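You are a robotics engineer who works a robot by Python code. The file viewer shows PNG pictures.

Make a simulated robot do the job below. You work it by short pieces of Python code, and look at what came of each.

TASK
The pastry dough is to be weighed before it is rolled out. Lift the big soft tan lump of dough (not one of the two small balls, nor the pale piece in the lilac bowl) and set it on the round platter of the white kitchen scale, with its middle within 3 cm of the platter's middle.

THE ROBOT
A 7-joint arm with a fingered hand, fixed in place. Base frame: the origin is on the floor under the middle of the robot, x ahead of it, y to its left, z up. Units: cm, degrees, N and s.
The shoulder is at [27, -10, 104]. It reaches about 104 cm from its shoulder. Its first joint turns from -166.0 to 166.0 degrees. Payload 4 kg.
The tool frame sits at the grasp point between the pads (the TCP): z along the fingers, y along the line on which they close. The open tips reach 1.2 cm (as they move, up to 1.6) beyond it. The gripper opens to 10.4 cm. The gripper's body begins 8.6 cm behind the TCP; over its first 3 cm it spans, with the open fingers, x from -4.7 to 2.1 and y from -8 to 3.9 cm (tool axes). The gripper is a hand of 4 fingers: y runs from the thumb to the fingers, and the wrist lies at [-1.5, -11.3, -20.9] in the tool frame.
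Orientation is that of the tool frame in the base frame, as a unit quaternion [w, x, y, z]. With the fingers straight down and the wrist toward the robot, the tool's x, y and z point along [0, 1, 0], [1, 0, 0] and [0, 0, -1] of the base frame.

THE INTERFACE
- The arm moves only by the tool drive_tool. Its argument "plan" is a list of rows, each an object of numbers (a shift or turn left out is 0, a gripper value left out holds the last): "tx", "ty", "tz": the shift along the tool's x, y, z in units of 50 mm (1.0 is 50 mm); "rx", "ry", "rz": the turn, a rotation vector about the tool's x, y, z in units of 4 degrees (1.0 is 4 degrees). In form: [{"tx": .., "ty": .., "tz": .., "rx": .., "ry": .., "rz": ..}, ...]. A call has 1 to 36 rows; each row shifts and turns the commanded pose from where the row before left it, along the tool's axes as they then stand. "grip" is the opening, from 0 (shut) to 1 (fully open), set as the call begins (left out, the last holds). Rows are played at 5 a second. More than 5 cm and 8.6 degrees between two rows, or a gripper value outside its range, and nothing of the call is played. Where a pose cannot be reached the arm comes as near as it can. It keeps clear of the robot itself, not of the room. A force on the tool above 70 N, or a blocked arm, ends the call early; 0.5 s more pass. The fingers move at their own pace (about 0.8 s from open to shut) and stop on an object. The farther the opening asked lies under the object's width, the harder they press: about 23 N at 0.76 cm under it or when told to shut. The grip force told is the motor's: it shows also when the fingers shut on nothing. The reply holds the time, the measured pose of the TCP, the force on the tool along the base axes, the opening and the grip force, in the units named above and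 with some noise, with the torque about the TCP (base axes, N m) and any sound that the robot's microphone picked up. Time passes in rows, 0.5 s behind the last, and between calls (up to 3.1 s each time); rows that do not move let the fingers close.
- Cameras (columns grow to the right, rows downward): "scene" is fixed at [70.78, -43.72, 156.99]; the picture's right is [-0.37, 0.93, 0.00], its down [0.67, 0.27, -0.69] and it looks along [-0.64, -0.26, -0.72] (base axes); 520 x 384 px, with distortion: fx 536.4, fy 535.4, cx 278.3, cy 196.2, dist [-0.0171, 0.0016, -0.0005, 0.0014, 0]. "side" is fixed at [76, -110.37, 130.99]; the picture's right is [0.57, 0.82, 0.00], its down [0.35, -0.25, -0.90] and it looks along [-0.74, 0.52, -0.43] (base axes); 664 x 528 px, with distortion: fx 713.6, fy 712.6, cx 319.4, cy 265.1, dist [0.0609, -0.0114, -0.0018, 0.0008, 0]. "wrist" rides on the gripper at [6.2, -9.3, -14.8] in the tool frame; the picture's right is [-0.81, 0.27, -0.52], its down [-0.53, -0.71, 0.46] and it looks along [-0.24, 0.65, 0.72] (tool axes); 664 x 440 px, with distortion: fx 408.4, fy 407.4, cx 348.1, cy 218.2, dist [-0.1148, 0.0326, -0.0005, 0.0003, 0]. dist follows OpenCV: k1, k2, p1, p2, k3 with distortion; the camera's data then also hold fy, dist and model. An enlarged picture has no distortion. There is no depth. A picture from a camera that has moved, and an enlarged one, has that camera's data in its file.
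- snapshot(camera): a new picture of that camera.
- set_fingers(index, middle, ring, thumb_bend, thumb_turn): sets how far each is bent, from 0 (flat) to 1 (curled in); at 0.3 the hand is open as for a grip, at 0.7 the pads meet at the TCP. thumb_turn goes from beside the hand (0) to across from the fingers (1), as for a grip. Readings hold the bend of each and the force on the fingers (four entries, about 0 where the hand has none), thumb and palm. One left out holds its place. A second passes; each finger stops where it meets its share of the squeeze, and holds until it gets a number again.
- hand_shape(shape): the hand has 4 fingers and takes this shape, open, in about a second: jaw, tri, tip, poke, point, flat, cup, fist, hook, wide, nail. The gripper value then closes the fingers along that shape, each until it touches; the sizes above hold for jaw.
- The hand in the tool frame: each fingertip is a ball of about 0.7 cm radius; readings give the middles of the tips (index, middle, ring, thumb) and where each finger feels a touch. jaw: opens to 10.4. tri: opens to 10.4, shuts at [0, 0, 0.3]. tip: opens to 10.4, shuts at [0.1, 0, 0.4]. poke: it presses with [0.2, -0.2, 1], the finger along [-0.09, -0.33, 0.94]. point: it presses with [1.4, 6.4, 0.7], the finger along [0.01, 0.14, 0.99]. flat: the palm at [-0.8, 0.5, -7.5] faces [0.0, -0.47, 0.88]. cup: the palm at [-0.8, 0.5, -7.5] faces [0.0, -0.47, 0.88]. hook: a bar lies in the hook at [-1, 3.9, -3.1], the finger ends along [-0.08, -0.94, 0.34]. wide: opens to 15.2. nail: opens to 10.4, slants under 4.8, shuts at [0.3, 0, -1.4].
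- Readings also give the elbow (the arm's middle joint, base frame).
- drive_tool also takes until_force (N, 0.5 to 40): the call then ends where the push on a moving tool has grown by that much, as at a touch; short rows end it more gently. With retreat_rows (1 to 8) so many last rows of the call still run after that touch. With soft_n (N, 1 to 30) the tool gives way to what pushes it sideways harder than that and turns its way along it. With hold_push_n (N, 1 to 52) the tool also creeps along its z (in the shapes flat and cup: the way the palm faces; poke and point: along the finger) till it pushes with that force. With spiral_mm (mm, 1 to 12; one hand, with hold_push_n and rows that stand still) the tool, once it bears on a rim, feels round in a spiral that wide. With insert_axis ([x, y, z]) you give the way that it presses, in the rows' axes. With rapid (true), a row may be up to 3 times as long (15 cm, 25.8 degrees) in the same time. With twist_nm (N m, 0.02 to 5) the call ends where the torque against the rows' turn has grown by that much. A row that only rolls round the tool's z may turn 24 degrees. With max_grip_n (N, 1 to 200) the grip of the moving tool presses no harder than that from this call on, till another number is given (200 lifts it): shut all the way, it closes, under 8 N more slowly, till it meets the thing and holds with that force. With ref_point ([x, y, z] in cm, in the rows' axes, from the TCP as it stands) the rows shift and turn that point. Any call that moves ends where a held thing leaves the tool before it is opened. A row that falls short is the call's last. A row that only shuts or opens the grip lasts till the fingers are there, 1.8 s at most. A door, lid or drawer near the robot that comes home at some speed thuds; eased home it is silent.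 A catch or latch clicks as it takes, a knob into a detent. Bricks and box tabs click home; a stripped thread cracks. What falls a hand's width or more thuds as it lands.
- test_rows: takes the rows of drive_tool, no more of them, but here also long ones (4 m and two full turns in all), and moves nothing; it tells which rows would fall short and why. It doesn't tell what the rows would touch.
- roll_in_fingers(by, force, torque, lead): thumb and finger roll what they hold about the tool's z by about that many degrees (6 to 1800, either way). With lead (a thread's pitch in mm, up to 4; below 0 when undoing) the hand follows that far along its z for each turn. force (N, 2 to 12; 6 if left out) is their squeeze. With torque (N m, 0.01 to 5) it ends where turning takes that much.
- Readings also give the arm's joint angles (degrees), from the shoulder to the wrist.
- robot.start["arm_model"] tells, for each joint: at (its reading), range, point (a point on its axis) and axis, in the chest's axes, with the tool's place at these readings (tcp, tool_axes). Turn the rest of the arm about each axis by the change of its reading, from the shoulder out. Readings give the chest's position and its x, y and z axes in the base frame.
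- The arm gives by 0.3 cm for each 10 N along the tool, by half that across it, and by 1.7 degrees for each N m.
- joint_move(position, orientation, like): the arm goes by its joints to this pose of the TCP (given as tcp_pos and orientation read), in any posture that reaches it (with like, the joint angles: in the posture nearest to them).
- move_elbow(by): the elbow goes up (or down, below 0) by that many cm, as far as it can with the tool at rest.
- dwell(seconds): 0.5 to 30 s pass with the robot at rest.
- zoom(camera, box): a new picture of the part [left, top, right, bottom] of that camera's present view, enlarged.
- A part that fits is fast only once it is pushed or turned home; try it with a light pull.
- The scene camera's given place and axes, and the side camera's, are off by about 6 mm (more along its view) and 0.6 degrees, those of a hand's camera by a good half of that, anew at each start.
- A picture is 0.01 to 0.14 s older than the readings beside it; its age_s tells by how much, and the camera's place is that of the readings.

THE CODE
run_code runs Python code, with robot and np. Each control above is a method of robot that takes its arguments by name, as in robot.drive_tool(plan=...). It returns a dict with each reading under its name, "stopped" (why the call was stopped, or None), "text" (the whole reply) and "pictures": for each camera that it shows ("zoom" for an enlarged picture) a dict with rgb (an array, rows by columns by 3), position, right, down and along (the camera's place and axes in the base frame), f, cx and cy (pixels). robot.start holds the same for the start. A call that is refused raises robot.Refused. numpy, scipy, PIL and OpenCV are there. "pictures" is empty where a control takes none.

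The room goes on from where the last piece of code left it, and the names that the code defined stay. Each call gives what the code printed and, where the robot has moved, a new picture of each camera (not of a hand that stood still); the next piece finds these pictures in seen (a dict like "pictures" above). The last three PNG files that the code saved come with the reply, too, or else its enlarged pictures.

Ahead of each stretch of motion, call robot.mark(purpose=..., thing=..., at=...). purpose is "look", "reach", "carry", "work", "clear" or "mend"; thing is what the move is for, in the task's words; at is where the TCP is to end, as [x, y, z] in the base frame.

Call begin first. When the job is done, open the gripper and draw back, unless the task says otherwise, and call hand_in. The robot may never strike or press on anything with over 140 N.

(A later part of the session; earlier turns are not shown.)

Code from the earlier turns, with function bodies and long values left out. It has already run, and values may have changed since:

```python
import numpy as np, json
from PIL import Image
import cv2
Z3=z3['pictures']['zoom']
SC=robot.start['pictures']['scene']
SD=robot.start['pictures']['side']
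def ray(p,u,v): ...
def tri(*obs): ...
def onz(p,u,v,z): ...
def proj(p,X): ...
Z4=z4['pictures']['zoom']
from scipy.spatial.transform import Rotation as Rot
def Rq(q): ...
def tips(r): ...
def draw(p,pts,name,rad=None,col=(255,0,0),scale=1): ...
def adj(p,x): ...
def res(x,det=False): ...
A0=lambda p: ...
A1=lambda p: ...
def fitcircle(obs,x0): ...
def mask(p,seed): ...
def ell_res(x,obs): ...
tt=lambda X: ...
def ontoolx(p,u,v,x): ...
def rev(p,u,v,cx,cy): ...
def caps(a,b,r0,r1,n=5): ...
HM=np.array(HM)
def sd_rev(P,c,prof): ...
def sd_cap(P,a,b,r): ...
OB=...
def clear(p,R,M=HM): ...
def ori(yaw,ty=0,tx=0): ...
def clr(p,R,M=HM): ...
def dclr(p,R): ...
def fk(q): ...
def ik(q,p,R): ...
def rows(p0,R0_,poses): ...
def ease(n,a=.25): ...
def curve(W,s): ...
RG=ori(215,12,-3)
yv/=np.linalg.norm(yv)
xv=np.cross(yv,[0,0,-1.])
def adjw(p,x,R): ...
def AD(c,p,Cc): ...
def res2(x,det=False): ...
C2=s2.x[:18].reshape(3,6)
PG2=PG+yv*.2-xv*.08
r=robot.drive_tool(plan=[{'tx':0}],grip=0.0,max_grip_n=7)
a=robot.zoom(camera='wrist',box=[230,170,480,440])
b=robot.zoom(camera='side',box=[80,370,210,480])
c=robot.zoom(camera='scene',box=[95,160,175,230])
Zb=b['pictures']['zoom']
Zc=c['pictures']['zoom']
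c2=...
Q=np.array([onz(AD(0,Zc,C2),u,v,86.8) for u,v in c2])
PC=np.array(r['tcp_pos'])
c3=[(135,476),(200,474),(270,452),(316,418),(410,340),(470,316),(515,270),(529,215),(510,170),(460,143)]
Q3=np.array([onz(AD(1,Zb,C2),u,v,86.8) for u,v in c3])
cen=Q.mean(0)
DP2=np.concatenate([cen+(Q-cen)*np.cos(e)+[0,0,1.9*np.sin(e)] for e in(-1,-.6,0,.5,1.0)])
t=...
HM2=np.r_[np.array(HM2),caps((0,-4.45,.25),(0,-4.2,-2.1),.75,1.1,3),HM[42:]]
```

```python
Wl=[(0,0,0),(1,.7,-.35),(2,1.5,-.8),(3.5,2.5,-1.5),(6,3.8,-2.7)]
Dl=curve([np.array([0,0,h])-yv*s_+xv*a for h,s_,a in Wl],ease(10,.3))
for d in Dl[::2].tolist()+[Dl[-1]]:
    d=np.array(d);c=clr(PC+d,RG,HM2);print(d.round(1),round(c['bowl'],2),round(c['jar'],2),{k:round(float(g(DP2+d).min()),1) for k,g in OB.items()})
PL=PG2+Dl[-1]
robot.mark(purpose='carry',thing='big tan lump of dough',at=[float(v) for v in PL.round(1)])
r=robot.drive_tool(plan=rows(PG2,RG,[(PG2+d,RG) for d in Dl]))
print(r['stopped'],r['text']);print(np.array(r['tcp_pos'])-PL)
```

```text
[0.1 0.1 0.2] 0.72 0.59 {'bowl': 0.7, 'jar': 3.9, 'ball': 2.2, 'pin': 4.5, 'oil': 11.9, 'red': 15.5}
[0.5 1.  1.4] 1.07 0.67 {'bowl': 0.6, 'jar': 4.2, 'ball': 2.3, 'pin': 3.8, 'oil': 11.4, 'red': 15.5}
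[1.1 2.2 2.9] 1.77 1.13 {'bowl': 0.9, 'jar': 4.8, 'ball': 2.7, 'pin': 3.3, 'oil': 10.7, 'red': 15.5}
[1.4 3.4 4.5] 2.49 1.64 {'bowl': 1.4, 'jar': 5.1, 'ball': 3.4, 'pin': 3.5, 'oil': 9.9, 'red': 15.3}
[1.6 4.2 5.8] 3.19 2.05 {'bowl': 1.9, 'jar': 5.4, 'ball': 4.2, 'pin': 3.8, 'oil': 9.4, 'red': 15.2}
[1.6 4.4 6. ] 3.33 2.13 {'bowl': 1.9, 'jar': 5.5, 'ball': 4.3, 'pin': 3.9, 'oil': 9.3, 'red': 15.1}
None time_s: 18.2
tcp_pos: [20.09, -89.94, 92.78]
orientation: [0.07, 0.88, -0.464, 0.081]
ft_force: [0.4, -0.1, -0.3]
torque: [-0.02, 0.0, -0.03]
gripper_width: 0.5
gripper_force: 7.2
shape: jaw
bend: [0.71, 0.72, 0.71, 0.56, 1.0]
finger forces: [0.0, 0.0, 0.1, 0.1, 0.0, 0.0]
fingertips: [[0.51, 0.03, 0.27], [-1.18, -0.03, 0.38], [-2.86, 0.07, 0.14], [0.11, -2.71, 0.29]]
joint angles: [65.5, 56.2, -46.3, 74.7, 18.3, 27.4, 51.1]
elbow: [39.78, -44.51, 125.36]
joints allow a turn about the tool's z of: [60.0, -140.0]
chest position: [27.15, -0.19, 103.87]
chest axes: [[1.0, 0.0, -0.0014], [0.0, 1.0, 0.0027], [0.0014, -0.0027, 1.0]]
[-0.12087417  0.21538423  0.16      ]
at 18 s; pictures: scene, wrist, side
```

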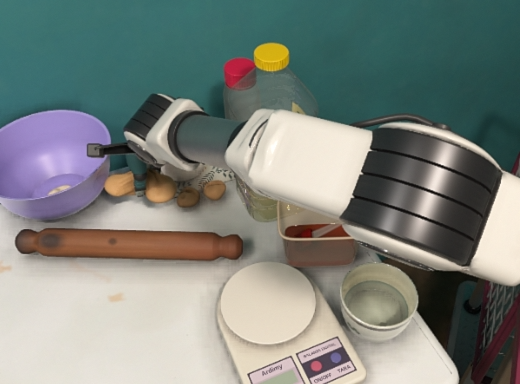

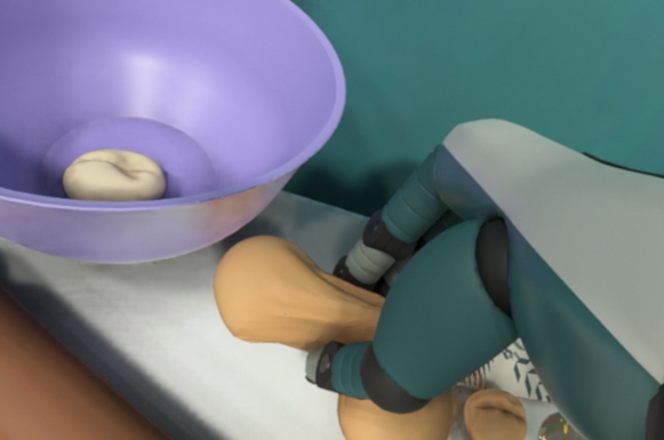

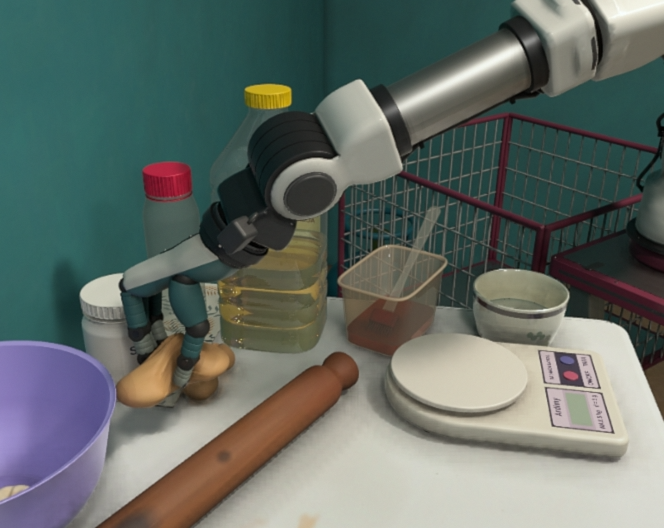

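```python
t=robot.test_rows(plan=[{'tx':0}]);print(t['text'])
Za=robot.zoom(camera='wrist',box=[200,200,480,440])['pictures']['zoom']
Zb=robot.zoom(camera='side',box=[105,315,250,425])['pictures']['zoom']
Zc=robot.zoom(camera='scene',box=[95,145,195,220])['pictures']['zoom']
```

```text
every row is in reach
fingertips at the last pose, as now bent (base frame): [[20.5, -90.6, 92.6], [19.5, -89.2, 92.1], [18.5, -87.9, 92.1], [22.4, -88.7, 92.4]]
at 18 s; pictures: scene, wrist, side, 041_zoom.png, 042_zoom.png, 043_zoom.png
```

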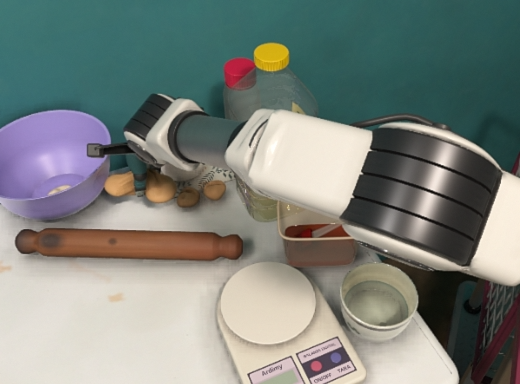

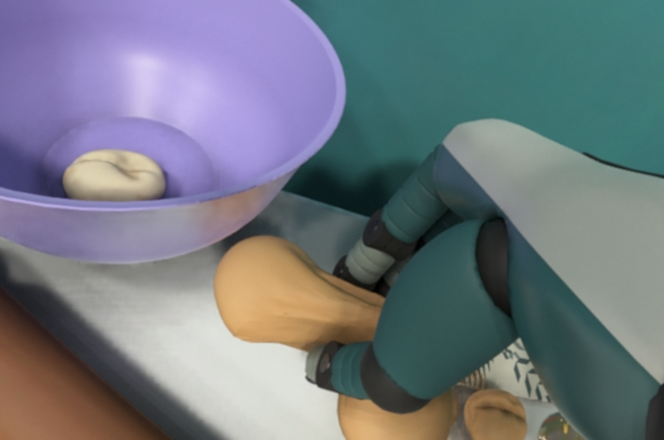

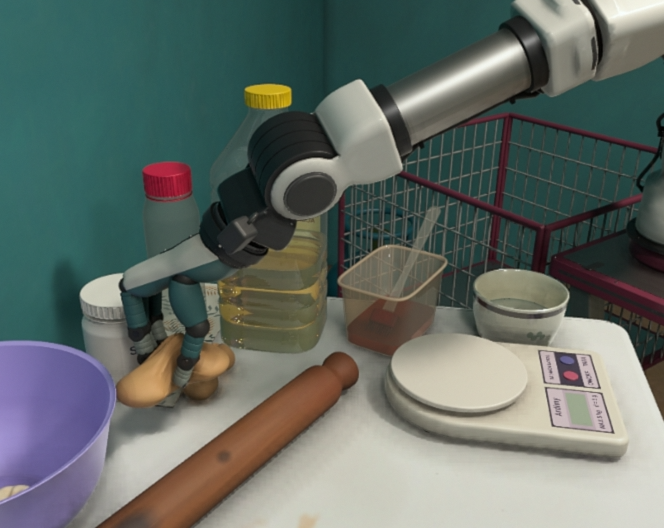

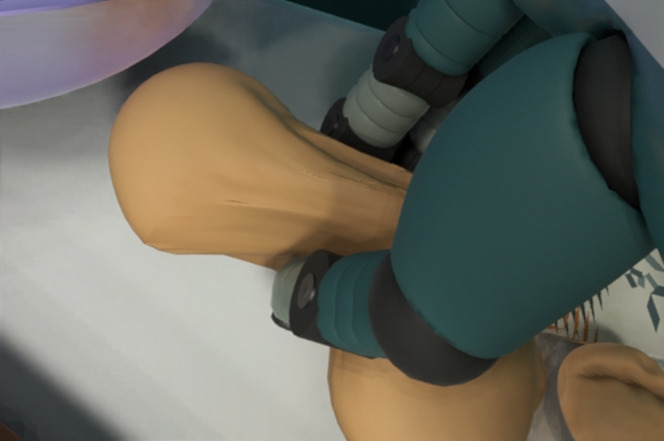

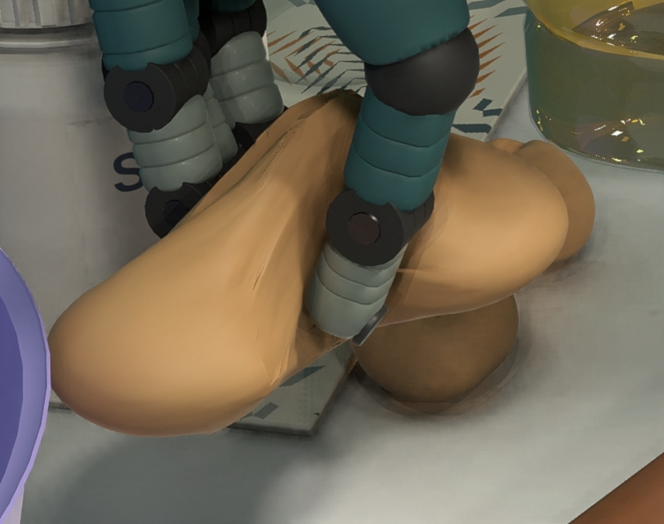

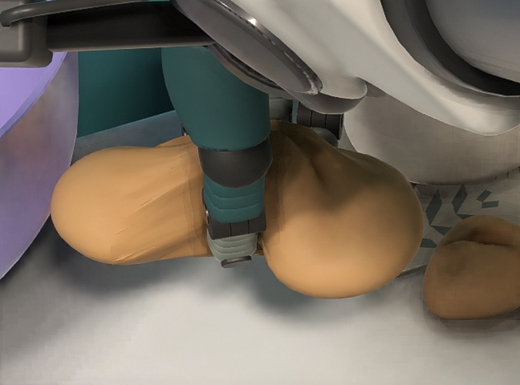

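```python
Rc=Rq(r['orientation']);Pc=np.array(r['tcp_pos'])
Aw=adjw(Za,C2[2],Rc);As=AD(0,Zc,C2);Ad=AD(1,Zb,C2)
LA,e1=tri((As,108,204),(Ad,135,358),(Aw,195,155));LB,e2=tri((As,343,226),(Ad,478,222),(Aw,437,385))
print(LA,e1,((LA-Pc)@Rc).round(2),LB,e2,((LB-Pc)@Rc).round(2))
print('radii',57/As['f']*np.linalg.norm(LA-As['position']),76/As['f']*np.linalg.norm(LB-As['position']),77/Ad['f']*np.linalg.norm(LA-Ad['position']),90/Ad['f']*np.linalg.norm(LB-Ad['position']))
# visual hull from three views
pa=np.array([(108,150),(115,110),(145,78),(200,62),(250,78),(290,110),(330,100),(470,60),(560,200),(545,370),(535,440),(520,520),(350,520),(330,390),(330,345),(278,270),(220,255),(150,248),(118,205)])
pb=np.array([(48,355),(62,315),(110,280),(165,238),(215,180),(290,108),(345,90),(450,132),(510,150),(555,185),(568,230),(550,270),(500,302),(390,325),(340,345),(285,385),(215,432),(140,436),(80,418),(55,390)])
pc=np.array([(51,205),(60,172),(90,150),(150,145),(190,135),(280,120),(330,145),(385,160),(412,187),(423,225),(412,262),(380,288),(325,298),(280,283),(260,256),(205,256),(120,264),(75,250)])
g=np.stack(np.meshgrid(np.arange(-9,9,.25),np.arange(-9,9,.25),np.arange(-5,6,.25)),-1).reshape(-1,3)+Pc
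ok=np.ones(len(g),bool)
for cam,poly in((Aw,pa),(Ad,pb),(As,pc)):
    m=np.zeros((900,900),np.uint8);cv2.fillPoly(m,[poly.astype(np.int32)],1);uv=np.clip(proj(cam,g).round().astype(int),0,899);ok&=m[uv[:,1],uv[:,0]]>0
V=g[ok];Vt=(V-Pc)@Rc;print(len(V)*.25**3,V.mean(0).round(2),Vt.mean(0).round(2),Vt.min(0).round(1),Vt.max(0).round(1),'lowest',V[:,2].min()-Pc[2])
for x0 in range(-7,7,2):
    k=(Vt[:,0]>=x0)&(Vt[:,0]<x0+2)
    if k.any():print(x0,(V[k,2].min()-Pc[2]).round(2),(V[k,2].max()-Pc[2]).round(2),Vt[k,1].min().round(1),Vt[k,1].max().round(1))
print('platter',fitcircle([(AD(0,Z3,C2),[(87,182),(205,80),(325,180),(200,283),(120,110),(290,108),(120,252),(290,250)]),
   (AD(1,Z4,C2),[(53,207),(180,133),(389,240),(250,320),(100,150),(320,162),(120,288),(350,294)])],[32,-61,88,7])[0])
print('tub corners',[onz(AD(0,SC,C2),u,v,93) for u,v in[(277,198),(358,195),(366,233),(281,238)]],tri((AD(0,SC,C2),281,238),(AD(1,SD,C2),392,298)))
print('cup',tri((AD(0,SC,C2),379,295),(AD(1,SD,C2),521,291)))
```

```text
[ 22.79 -93.01  92.79] [0.14, 0.34, 0.44] [ 3.97 -0.51  0.81] [ 21.19 -85.29  92.65] [0.32, 0.29, 0.04] [-3.15 -3.52 -0.71]
radii 1.9508186692399712 2.5228318305368016 1.58091060836104 1.9478514981479913
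398.546875 [ 20.4  -89.19  92.18] [-0.56 -0.71  0.46] [-6.4 -6.7 -5.4] [5.8 6.4 5.2] lowest -5.0
-7 -5.0 0.25 -4.6 4.7
-5 -5.0 1.75 -5.7 6.3
-3 -5.0 3.0 -6.7 6.4
-1 -5.0 4.25 -6.7 5.2
1 -3.75 5.5 -5.4 3.5
3 -2.25 5.75 -5.3 2.3
5 -0.75 5.75 -5.2 0.8
platter [ 32.04 -61.83  88.73   6.99]
tub corners [array([ 16.15, -66.61,  93.  ]), array([ 10.84, -54.55,  93.  ]), array([ 18.12, -51.25,  93.  ]), array([ 23.66, -63.  ,  93.  ])] (array([ 23.18, -63.2 ,  93.14]), [0.49, 0.49])
cup (array([ 27.03, -46.74,  91.21]), [0.0, 0.0])
at 18 s; pictures: none, as the robot has not moved
```

```python
PLAT=np.array([32.04,-61.83,88.73])
def rrect(P,c,yaw,hx,hy,z1):
    Rz=Rot.from_euler('z',yaw,degrees=True).as_matrix();q=np.abs(((P-[c[0],c[1],0])@Rz)[:,:2])-[hx,hy];q=np.c_[q,P[:,2]-z1]
    return np.linalg.norm(np.maximum(q,0),axis=1)+np.minimum(q.max(1),0)
OB['tub']=lambda P:rrect(P,(17.2,-58.9),24.5,4.5,7,93.3)
OB['cup']=lambda P:sd_rev(P,(27,-46.7),[(5,85),(5.6,92)])
DM=np.array([[3.97,-.5,.8,2.2],[-3.15,-3.5,-.7,2.7],[0,-1.5,0,2.2]])
RP=ori(262,12,-3);PP=PLAT-RP@np.array([-.3,-2.1,0]);PP[2]=90.5;print(PP,clear(PP,RP),clear(PP,RP,DM))
n=24;s=ease(n,.35)
Pk=curve([PL,PL+[1.8,4,3.2],(27,-75,97.5),PP+[-.4,-2.2,4.8],PP+[0,-.2,1.8],PP],s)
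kk=np.clip((s-.08)/.8,0,1);kk=kk*kk*(3-2*kk)
poses=[(p,ori(215+47*k,12,-3)) for p,k in zip(Pk,kk)]
q=np.array(r['joint angles'])
for i,(p,R) in enumerate(poses):
    q,e=ik(q,p,R)
    if i%2:print(i,p.round(1),q.round(0),min(clear(p,R,HM2).items(),key=lambda a:a[1]),min(clear(p,R,DM).items(),key=lambda a:a[1]))
plan=rows(PL,RG,poses);print(robot.test_rows(plan=plan)['text'])
```

```text
[ 32.01609727 -63.94437233  90.5       ] {'bowl': 24.87, 'jar': 22.49, 'ball': 16.5, 'pin': 2.52, 'oil': 9.31, 'red': 24.3, 'tub': 4.48, 'cup': 6.46} {'bowl': 31.5, 'jar': 28.81, 'ball': 21.73, 'pin': 8.08, 'oil': 12.33, 'red': 28.47, 'tub': 3.4, 'cup': 5.32}
1 [ 20.5 -89.6  93.1] [ 65.  56. -47.  75.  18.  27.  51.] ('jar', 2.65) ('bowl', 1.13)
3 [ 21.  -88.4  94.2] [ 63.  54. -47.  78.  18.  27.  51.] ('jar', 3.67) ('bowl', 2.01)
5 [ 21.9 -86.3  95.7] [ 60.  51. -48.  83.  17.  25.  50.] ('pin', 5.01) ('bowl', 3.9)
7 [ 23.2 -83.3  96.9] [ 59.  45. -46.  90.  15.  20.  45.] ('oil', 4.87) ('pin', 4.53)
9 [ 24.7 -79.7  97.5] [ 61.  37. -39.  99.  13.  13.  36.] ('oil', 3.95) ('pin', 4.72)
11 [ 26.5 -76.   97.5] [ 68.  29. -28. 107.  11.   6.  26.] ('oil', 3.96) ('pin', 4.88)
13 [ 28.5 -72.3  97.4] [ 79.  23. -13. 114.   8.   2.  18.] ('oil', 5.15) ('tub', 3.81)
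15 [ 30.5 -68.8  96.8] [ 92.  20.   3. 120.   4.  -1.  13.] ('tub', 6.12) ('tub', 2.61)
17 [ 31.7 -66.   95.1] [ 98.  19.  10. 125.   2.  -6.  12.] ('tub', 4.78) ('tub', 2.6)
19 [ 32.  -64.4  93. ] [ 97.  20.  10. 129.   2. -10.  12.] ('tub', 4.07) ('tub', 3.2)
21 [ 32.  -64.   91.3] [ 97.  22.  10. 130.   2. -13.  12.] ('tub', 3.72) ('tub', 3.39)
23 [ 32.  -63.9  90.5] [ 97.  23.  10. 130.   2. -14.  11.] ('tub', 3.56) ('tub', 3.4)
every row is in reach
fingertips at the last pose, as now bent (base frame): [[32.6, -64.0, 90.5], [30.9, -63.7, 90.0], [29.3, -63.6, 90.0], [32.5, -61.2, 90.3]]
at 18 s; pictures: scene, wrist, side
```

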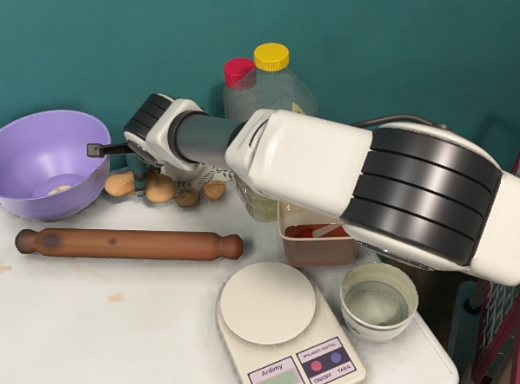

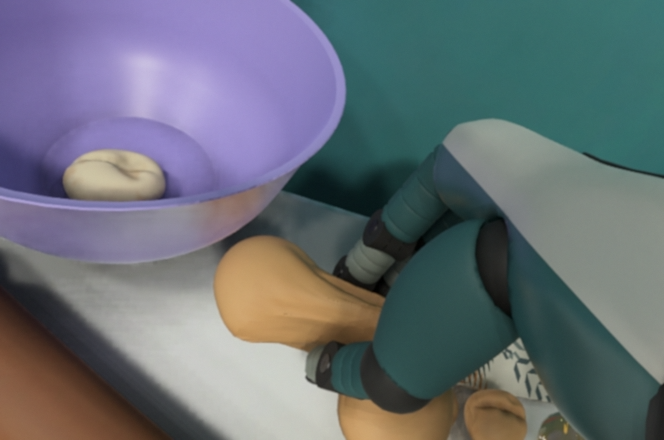

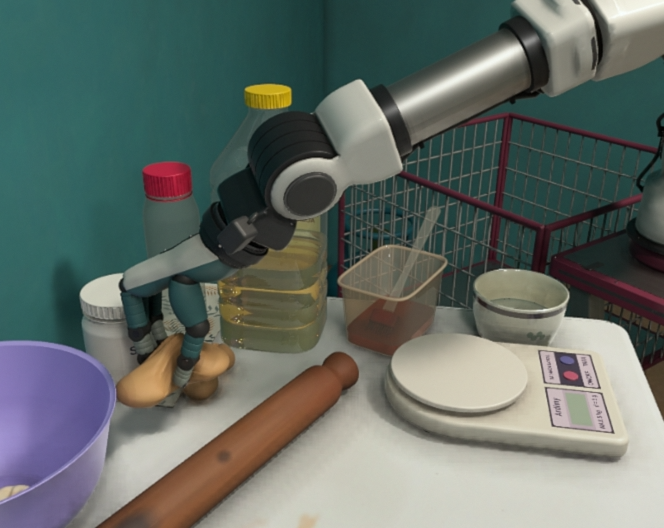

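```python
Pk=curve([PL,PL+[2.4,3.8,3.2],(28.8,-75.5,97.5),PP+[0,-2.2,4.8],PP+[0,-.2,1.8],PP],s)
poses=[(p,ori(215+47*k,12,-3)) for p,k in zip(Pk,kk)]
print(min(min(clear(p,R,HM2).values()) for p,R in poses),min(min(clear(p,R,DM).values()) for p,R in poses),min(clear(p,R,HM2)['oil'] for p,R in poses))
plan=rows(PL,RG,poses)
robot.mark(purpose='carry',thing='big tan lump of dough',at=[float(v) for v in PP.round(1)])
r=robot.drive_tool(plan=plan)
print(r['stopped'],r['text']);print(np.array(r['tcp_pos'])-PP,tips(r).round(2))
```

```text
2.46 0.85 5.55
None time_s: 23.4
tcp_pos: [32.0, -63.75, 90.89]
orientation: [0.033, 0.991, -0.075, 0.103]
ft_force: [1.0, -1.2, 4.7]
torque: [-0.01, -0.01, 0.03]
gripper_width: 0.44
gripper_force: 7.4
shape: jaw
bend: [0.71, 0.72, 0.71, 0.56, 1.0]
finger forces: [0.1, 0.0, 0.1, 0.0, 0.0, 0.0]
fingertips: [[0.56, -0.14, 0.31], [-1.16, -0.08, 0.44], [-2.79, 0.12, 0.0], [0.07, -2.48, 0.32]]
joint angles: [97.7, 21.9, 10.5, 130.4, 2.0, -13.3, 11.2]
elbow: [25.22, -29.59, 141.99]
joints allow a turn about the tool's z of: [210.0, -240.0]
chest position: [27.06, -0.28, 103.9]
chest axes: [[1.0, 0.0, -0.0012], [0.0, 1.0, 0.0018], [0.0012, -0.0018, 1.0]]
[-0.01609727  0.19437233  0.39      ] [[ 32.63 -63.72  90.7 ]
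 [ 30.98 -63.54  90.21]
 [ 29.28 -63.47  90.31]
 [ 32.52 -61.34  90.47]]
at 23 s; pictures: scene, wrist, side
```

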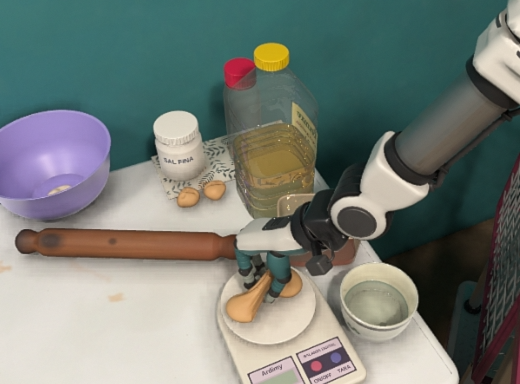

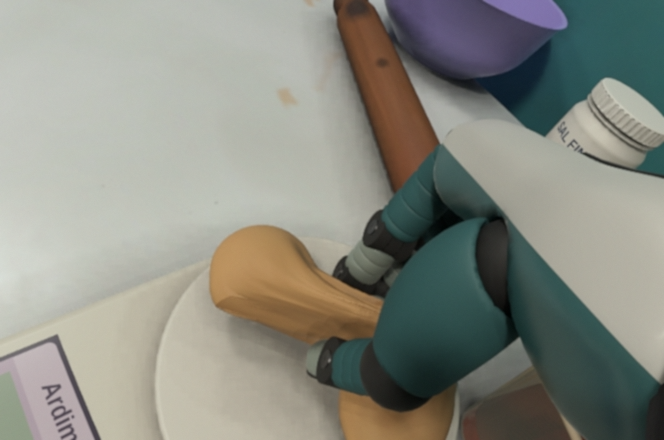

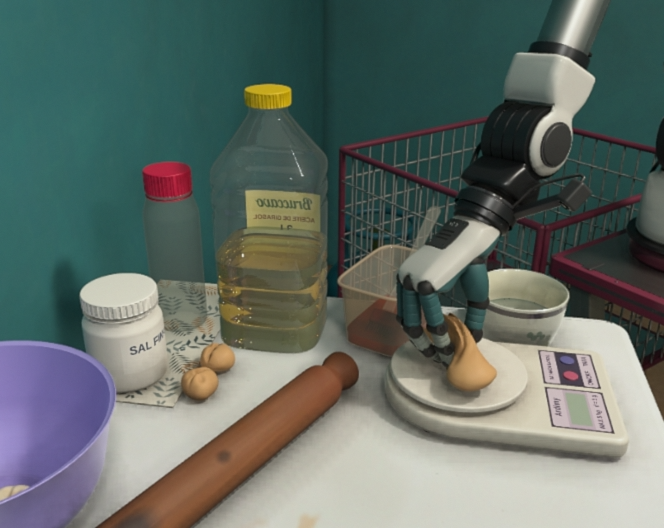

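```python
robot.mark(purpose='clear',thing='big tan lump of dough',at=[float(v) for v in PP.round(1)])
r=robot.drive_tool(plan=[{'tx':0}],grip=1.0)
print(r['stopped'],r['text'])
```

```text
None time_s: 29.4
tcp_pos: [31.9, -63.81, 90.9]
orientation: [0.032, 0.991, -0.075, 0.102]
ft_force: [0.2, 0.1, -0.4]
mean force: [-0.01, 0.06, -0.16]
torque: [-0.02, -0.03, 0.0]
gripper_width: 9.61
gripper_force: 0.1
shape: jaw
bend: [0.31, 0.3, 0.3, 0.35, 0.97]
finger forces: [0.0, 0.1, 0.1, 0.0, 0.1, 0.1]
fingertips: [[0.64, 5.66, 0.28], [-1.16, 5.9, 0.39], [-2.77, 5.88, 0.0], [0.05, -5.92, 0.06]]
joint angles: [97.9, 21.8, 10.6, 130.2, 1.8, -12.9, 11.3]
elbow: [25.29, -29.22, 141.95]
joints allow a turn about the tool's z of: [210.0, -240.0]
chest position: [27.07, -0.29, 103.9]
chest axes: [[1.0, 0.0, -0.0012], [0.0, 1.0, 0.0019], [0.0012, -0.0019, 1.0]]
at 30 s; pictures: scene, wrist, side
```

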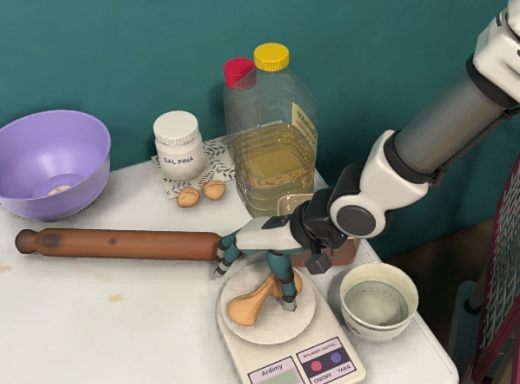

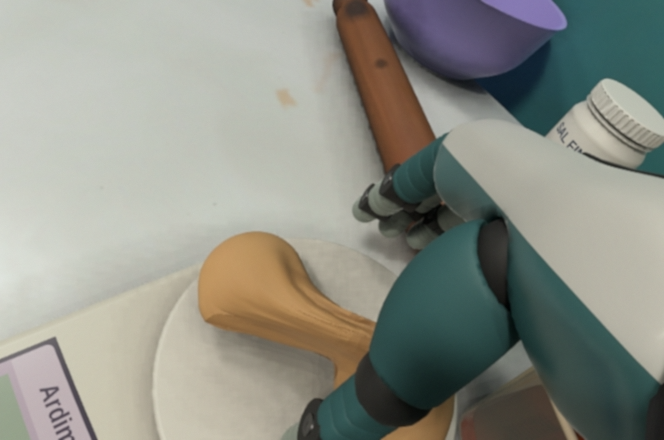

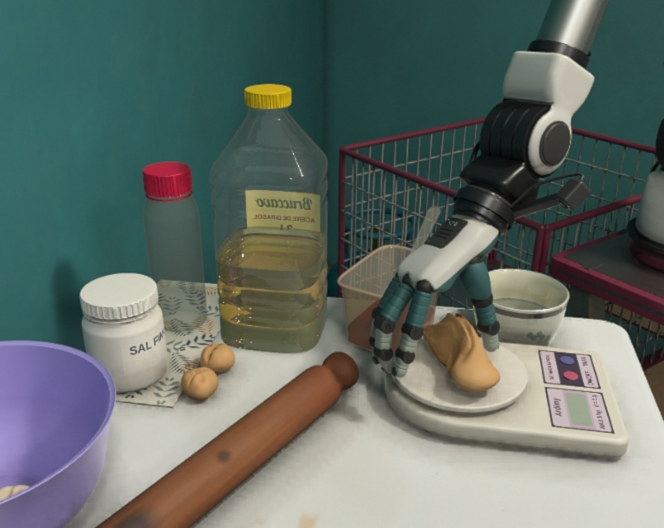

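```python
Za=robot.zoom(camera='wrist',box=[140,200,480,440])['pictures']['zoom']
Zb=robot.zoom(camera='side',box=[380,295,540,425])['pictures']['zoom']
Zc=robot.zoom(camera='scene',box=[205,250,335,355])['pictures']['zoom']
```

```text
at 32 s; pictures: 051_zoom.png, 052_zoom.png, 053_zoom.png
```

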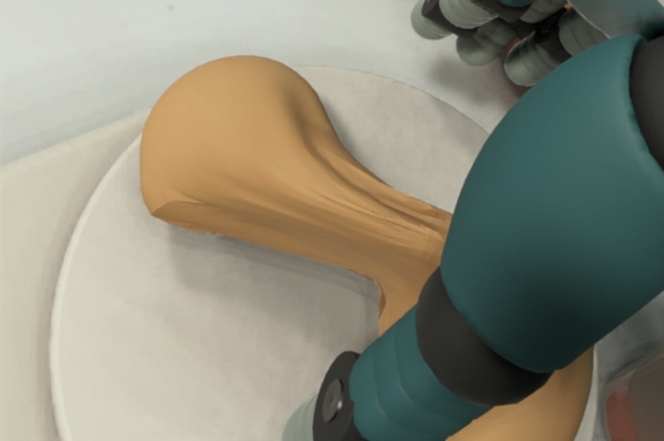

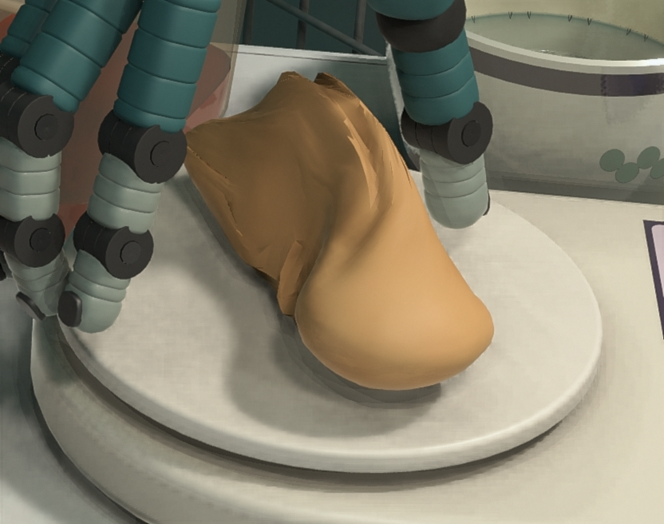

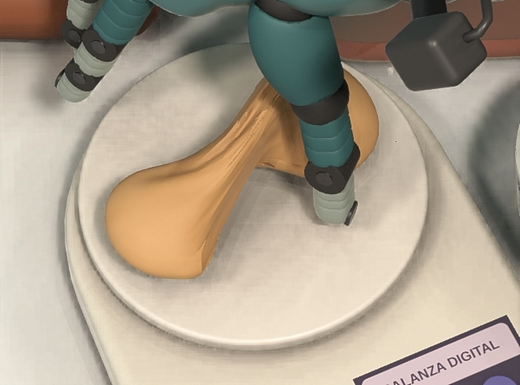

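```python
PU=PP+[1.0,1.0,15]
Pk=curve([PP,PP+[.15,.1,5],PP+[.5,.5,10],PU],ease(10,.35))
robot.mark(purpose='clear',thing='big tan lump of dough',at=[float(v) for v in PU.round(1)])
r=robot.drive_tool(plan=rows(PP,RP,[(p,RP) for p in Pk]))
print(r['stopped'],r['text'])
```

```text
None time_s: 34.7
tcp_pos: [32.93, -62.86, 105.68]
orientation: [0.032, 0.991, -0.073, 0.104]
ft_force: [-0.2, 0.1, 0.5]
torque: [0.01, -0.02, 0.03]
gripper_width: 9.61
gripper_force: 0.2
shape: jaw
bend: [0.31, 0.3, 0.3, 0.35, 0.97]
finger forces: [0.0, 0.0, 0.0, 0.1, 0.0, 0.1]
fingertips: [[0.64, 5.66, 0.28], [-1.16, 5.9, 0.39], [-2.77, 5.88, 0.0], [0.05, -5.92, 0.06]]
joint angles: [100.2, 5.2, 13.8, 123.6, 3.4, 10.0, 12.6]
elbow: [26.44, -17.85, 146.09]
joints allow a turn about the tool's z of: [0.0, 0.0]
chest position: [27.07, -0.25, 103.9]
chest axes: [[1.0, 0.0, -0.0012], [0.0, 1.0, 0.0015], [0.0012, -0.0015, 1.0]]
at 35 s; pictures: scene, wrist, side
```

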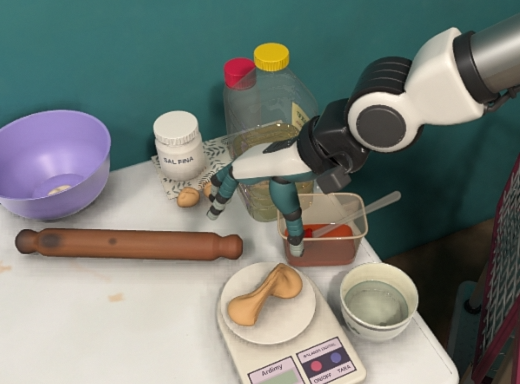

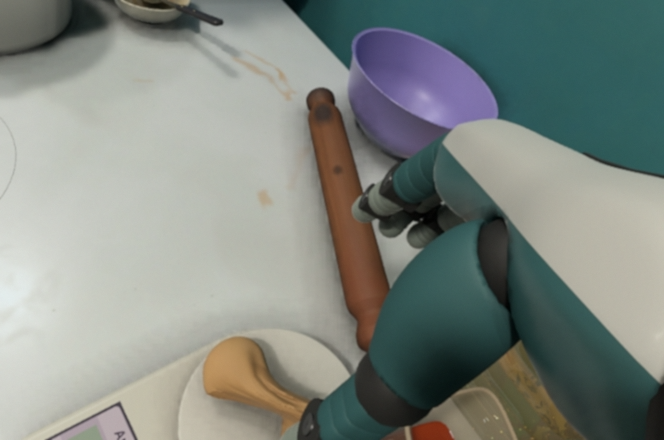

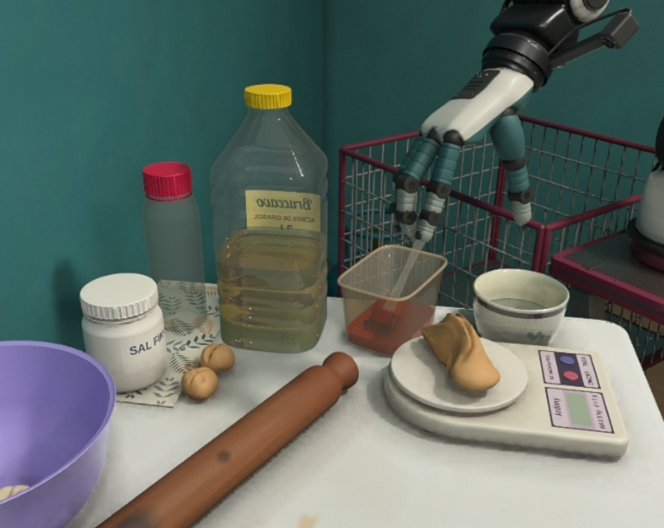

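```python
Zb=robot.zoom(camera='side',box=[380,295,540,425])['pictures']['zoom']
Zc=robot.zoom(camera='scene',box=[205,250,335,355])['pictures']['zoom']
g=np.stack(np.meshgrid(np.arange(-9,9,.2),np.arange(-9,9,.2),np.arange(0.1,7,.2)),-1).reshape(-1,3)+PLAT
ok=np.ones(len(g),bool)
for cam,seed in((AD(1,Zb,C2),(390,320)),(AD(0,Zc,C2),(160,220))):
    hsv=cv2.cvtColor(np.ascontiguousarray(cam['rgb']),cv2.COLOR_RGB2HSV)
    m=((hsv[...,0]>11)&(hsv[...,0]<22)&(hsv[...,1]>95)).astype(np.uint8);m=cv2.morphologyEx(m,cv2.MORPH_OPEN,np.ones((5,5)))
    n_,l=cv2.connectedComponents(m);m=l==l[seed[1],seed[0]]
    uv=proj(cam,g).round().astype(int);ins=(uv[:,0]>=0)&(uv[:,0]<m.shape[1])&(uv[:,1]>=0)&(uv[:,1]<m.shape[0])
    k=np.zeros(len(g),bool);k[ins]=m[uv[ins,1],uv[ins,0]];ok&=k
V=g[ok]-PLAT;print('vol',len(V)*.008,'centroid',V.mean(0).round(2),'box middle',((V.min(0)+V.max(0))/2).round(2),V.min(0),V.max(0))
out=[]
for cname in('scene','side'):
    A=robot.start['pictures'][cname]['rgb'].astype(int);B=seen[cname]['rgb'].astype(int)
    out.append(cv2.resize(np.clip(np.abs(A-B)*3,0,255).astype(np.uint8),(660,500)))
Image.fromarray(np.hstack(out)).save('diff.png');Image.fromarray(Zc['rgb']).save('zc.png');Image.fromarray(Zb['rgb']).save('zb.png')
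```

```text
vol 187.8 centroid [ 0.26 -0.07  2.37] box middle [ 0.2 -0.   3.2] [-6.6 -4.4  0.1] [7.  4.4 6.3]
at 37 s; pictures: diff.png, zc.png, zb.png
```

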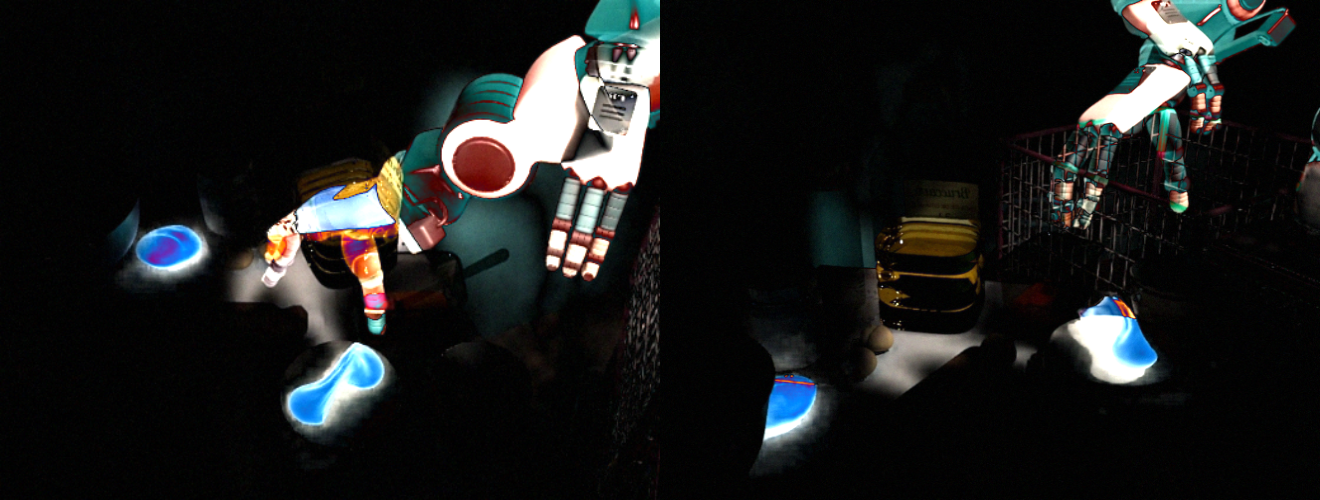

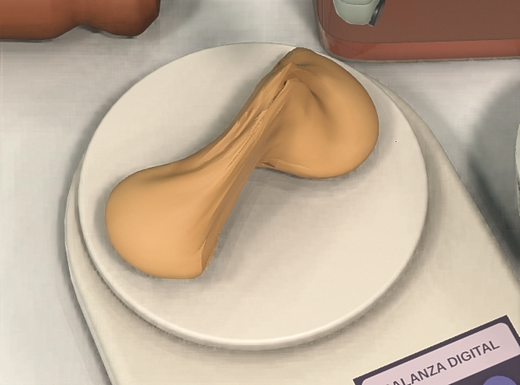

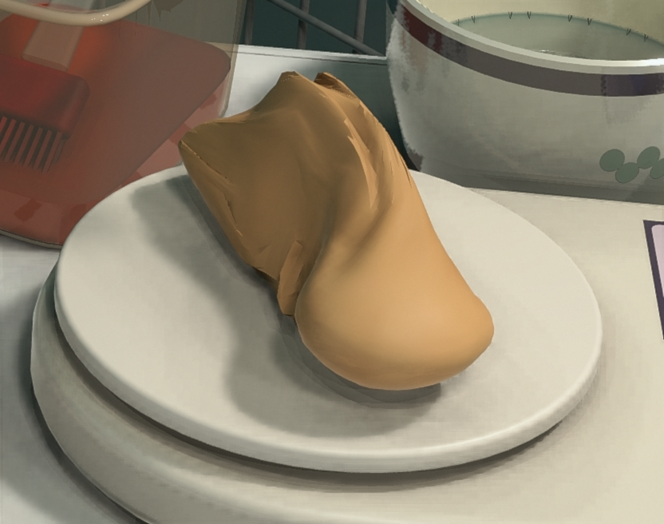

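Request:
hand_in()

```text
Handed in.
```

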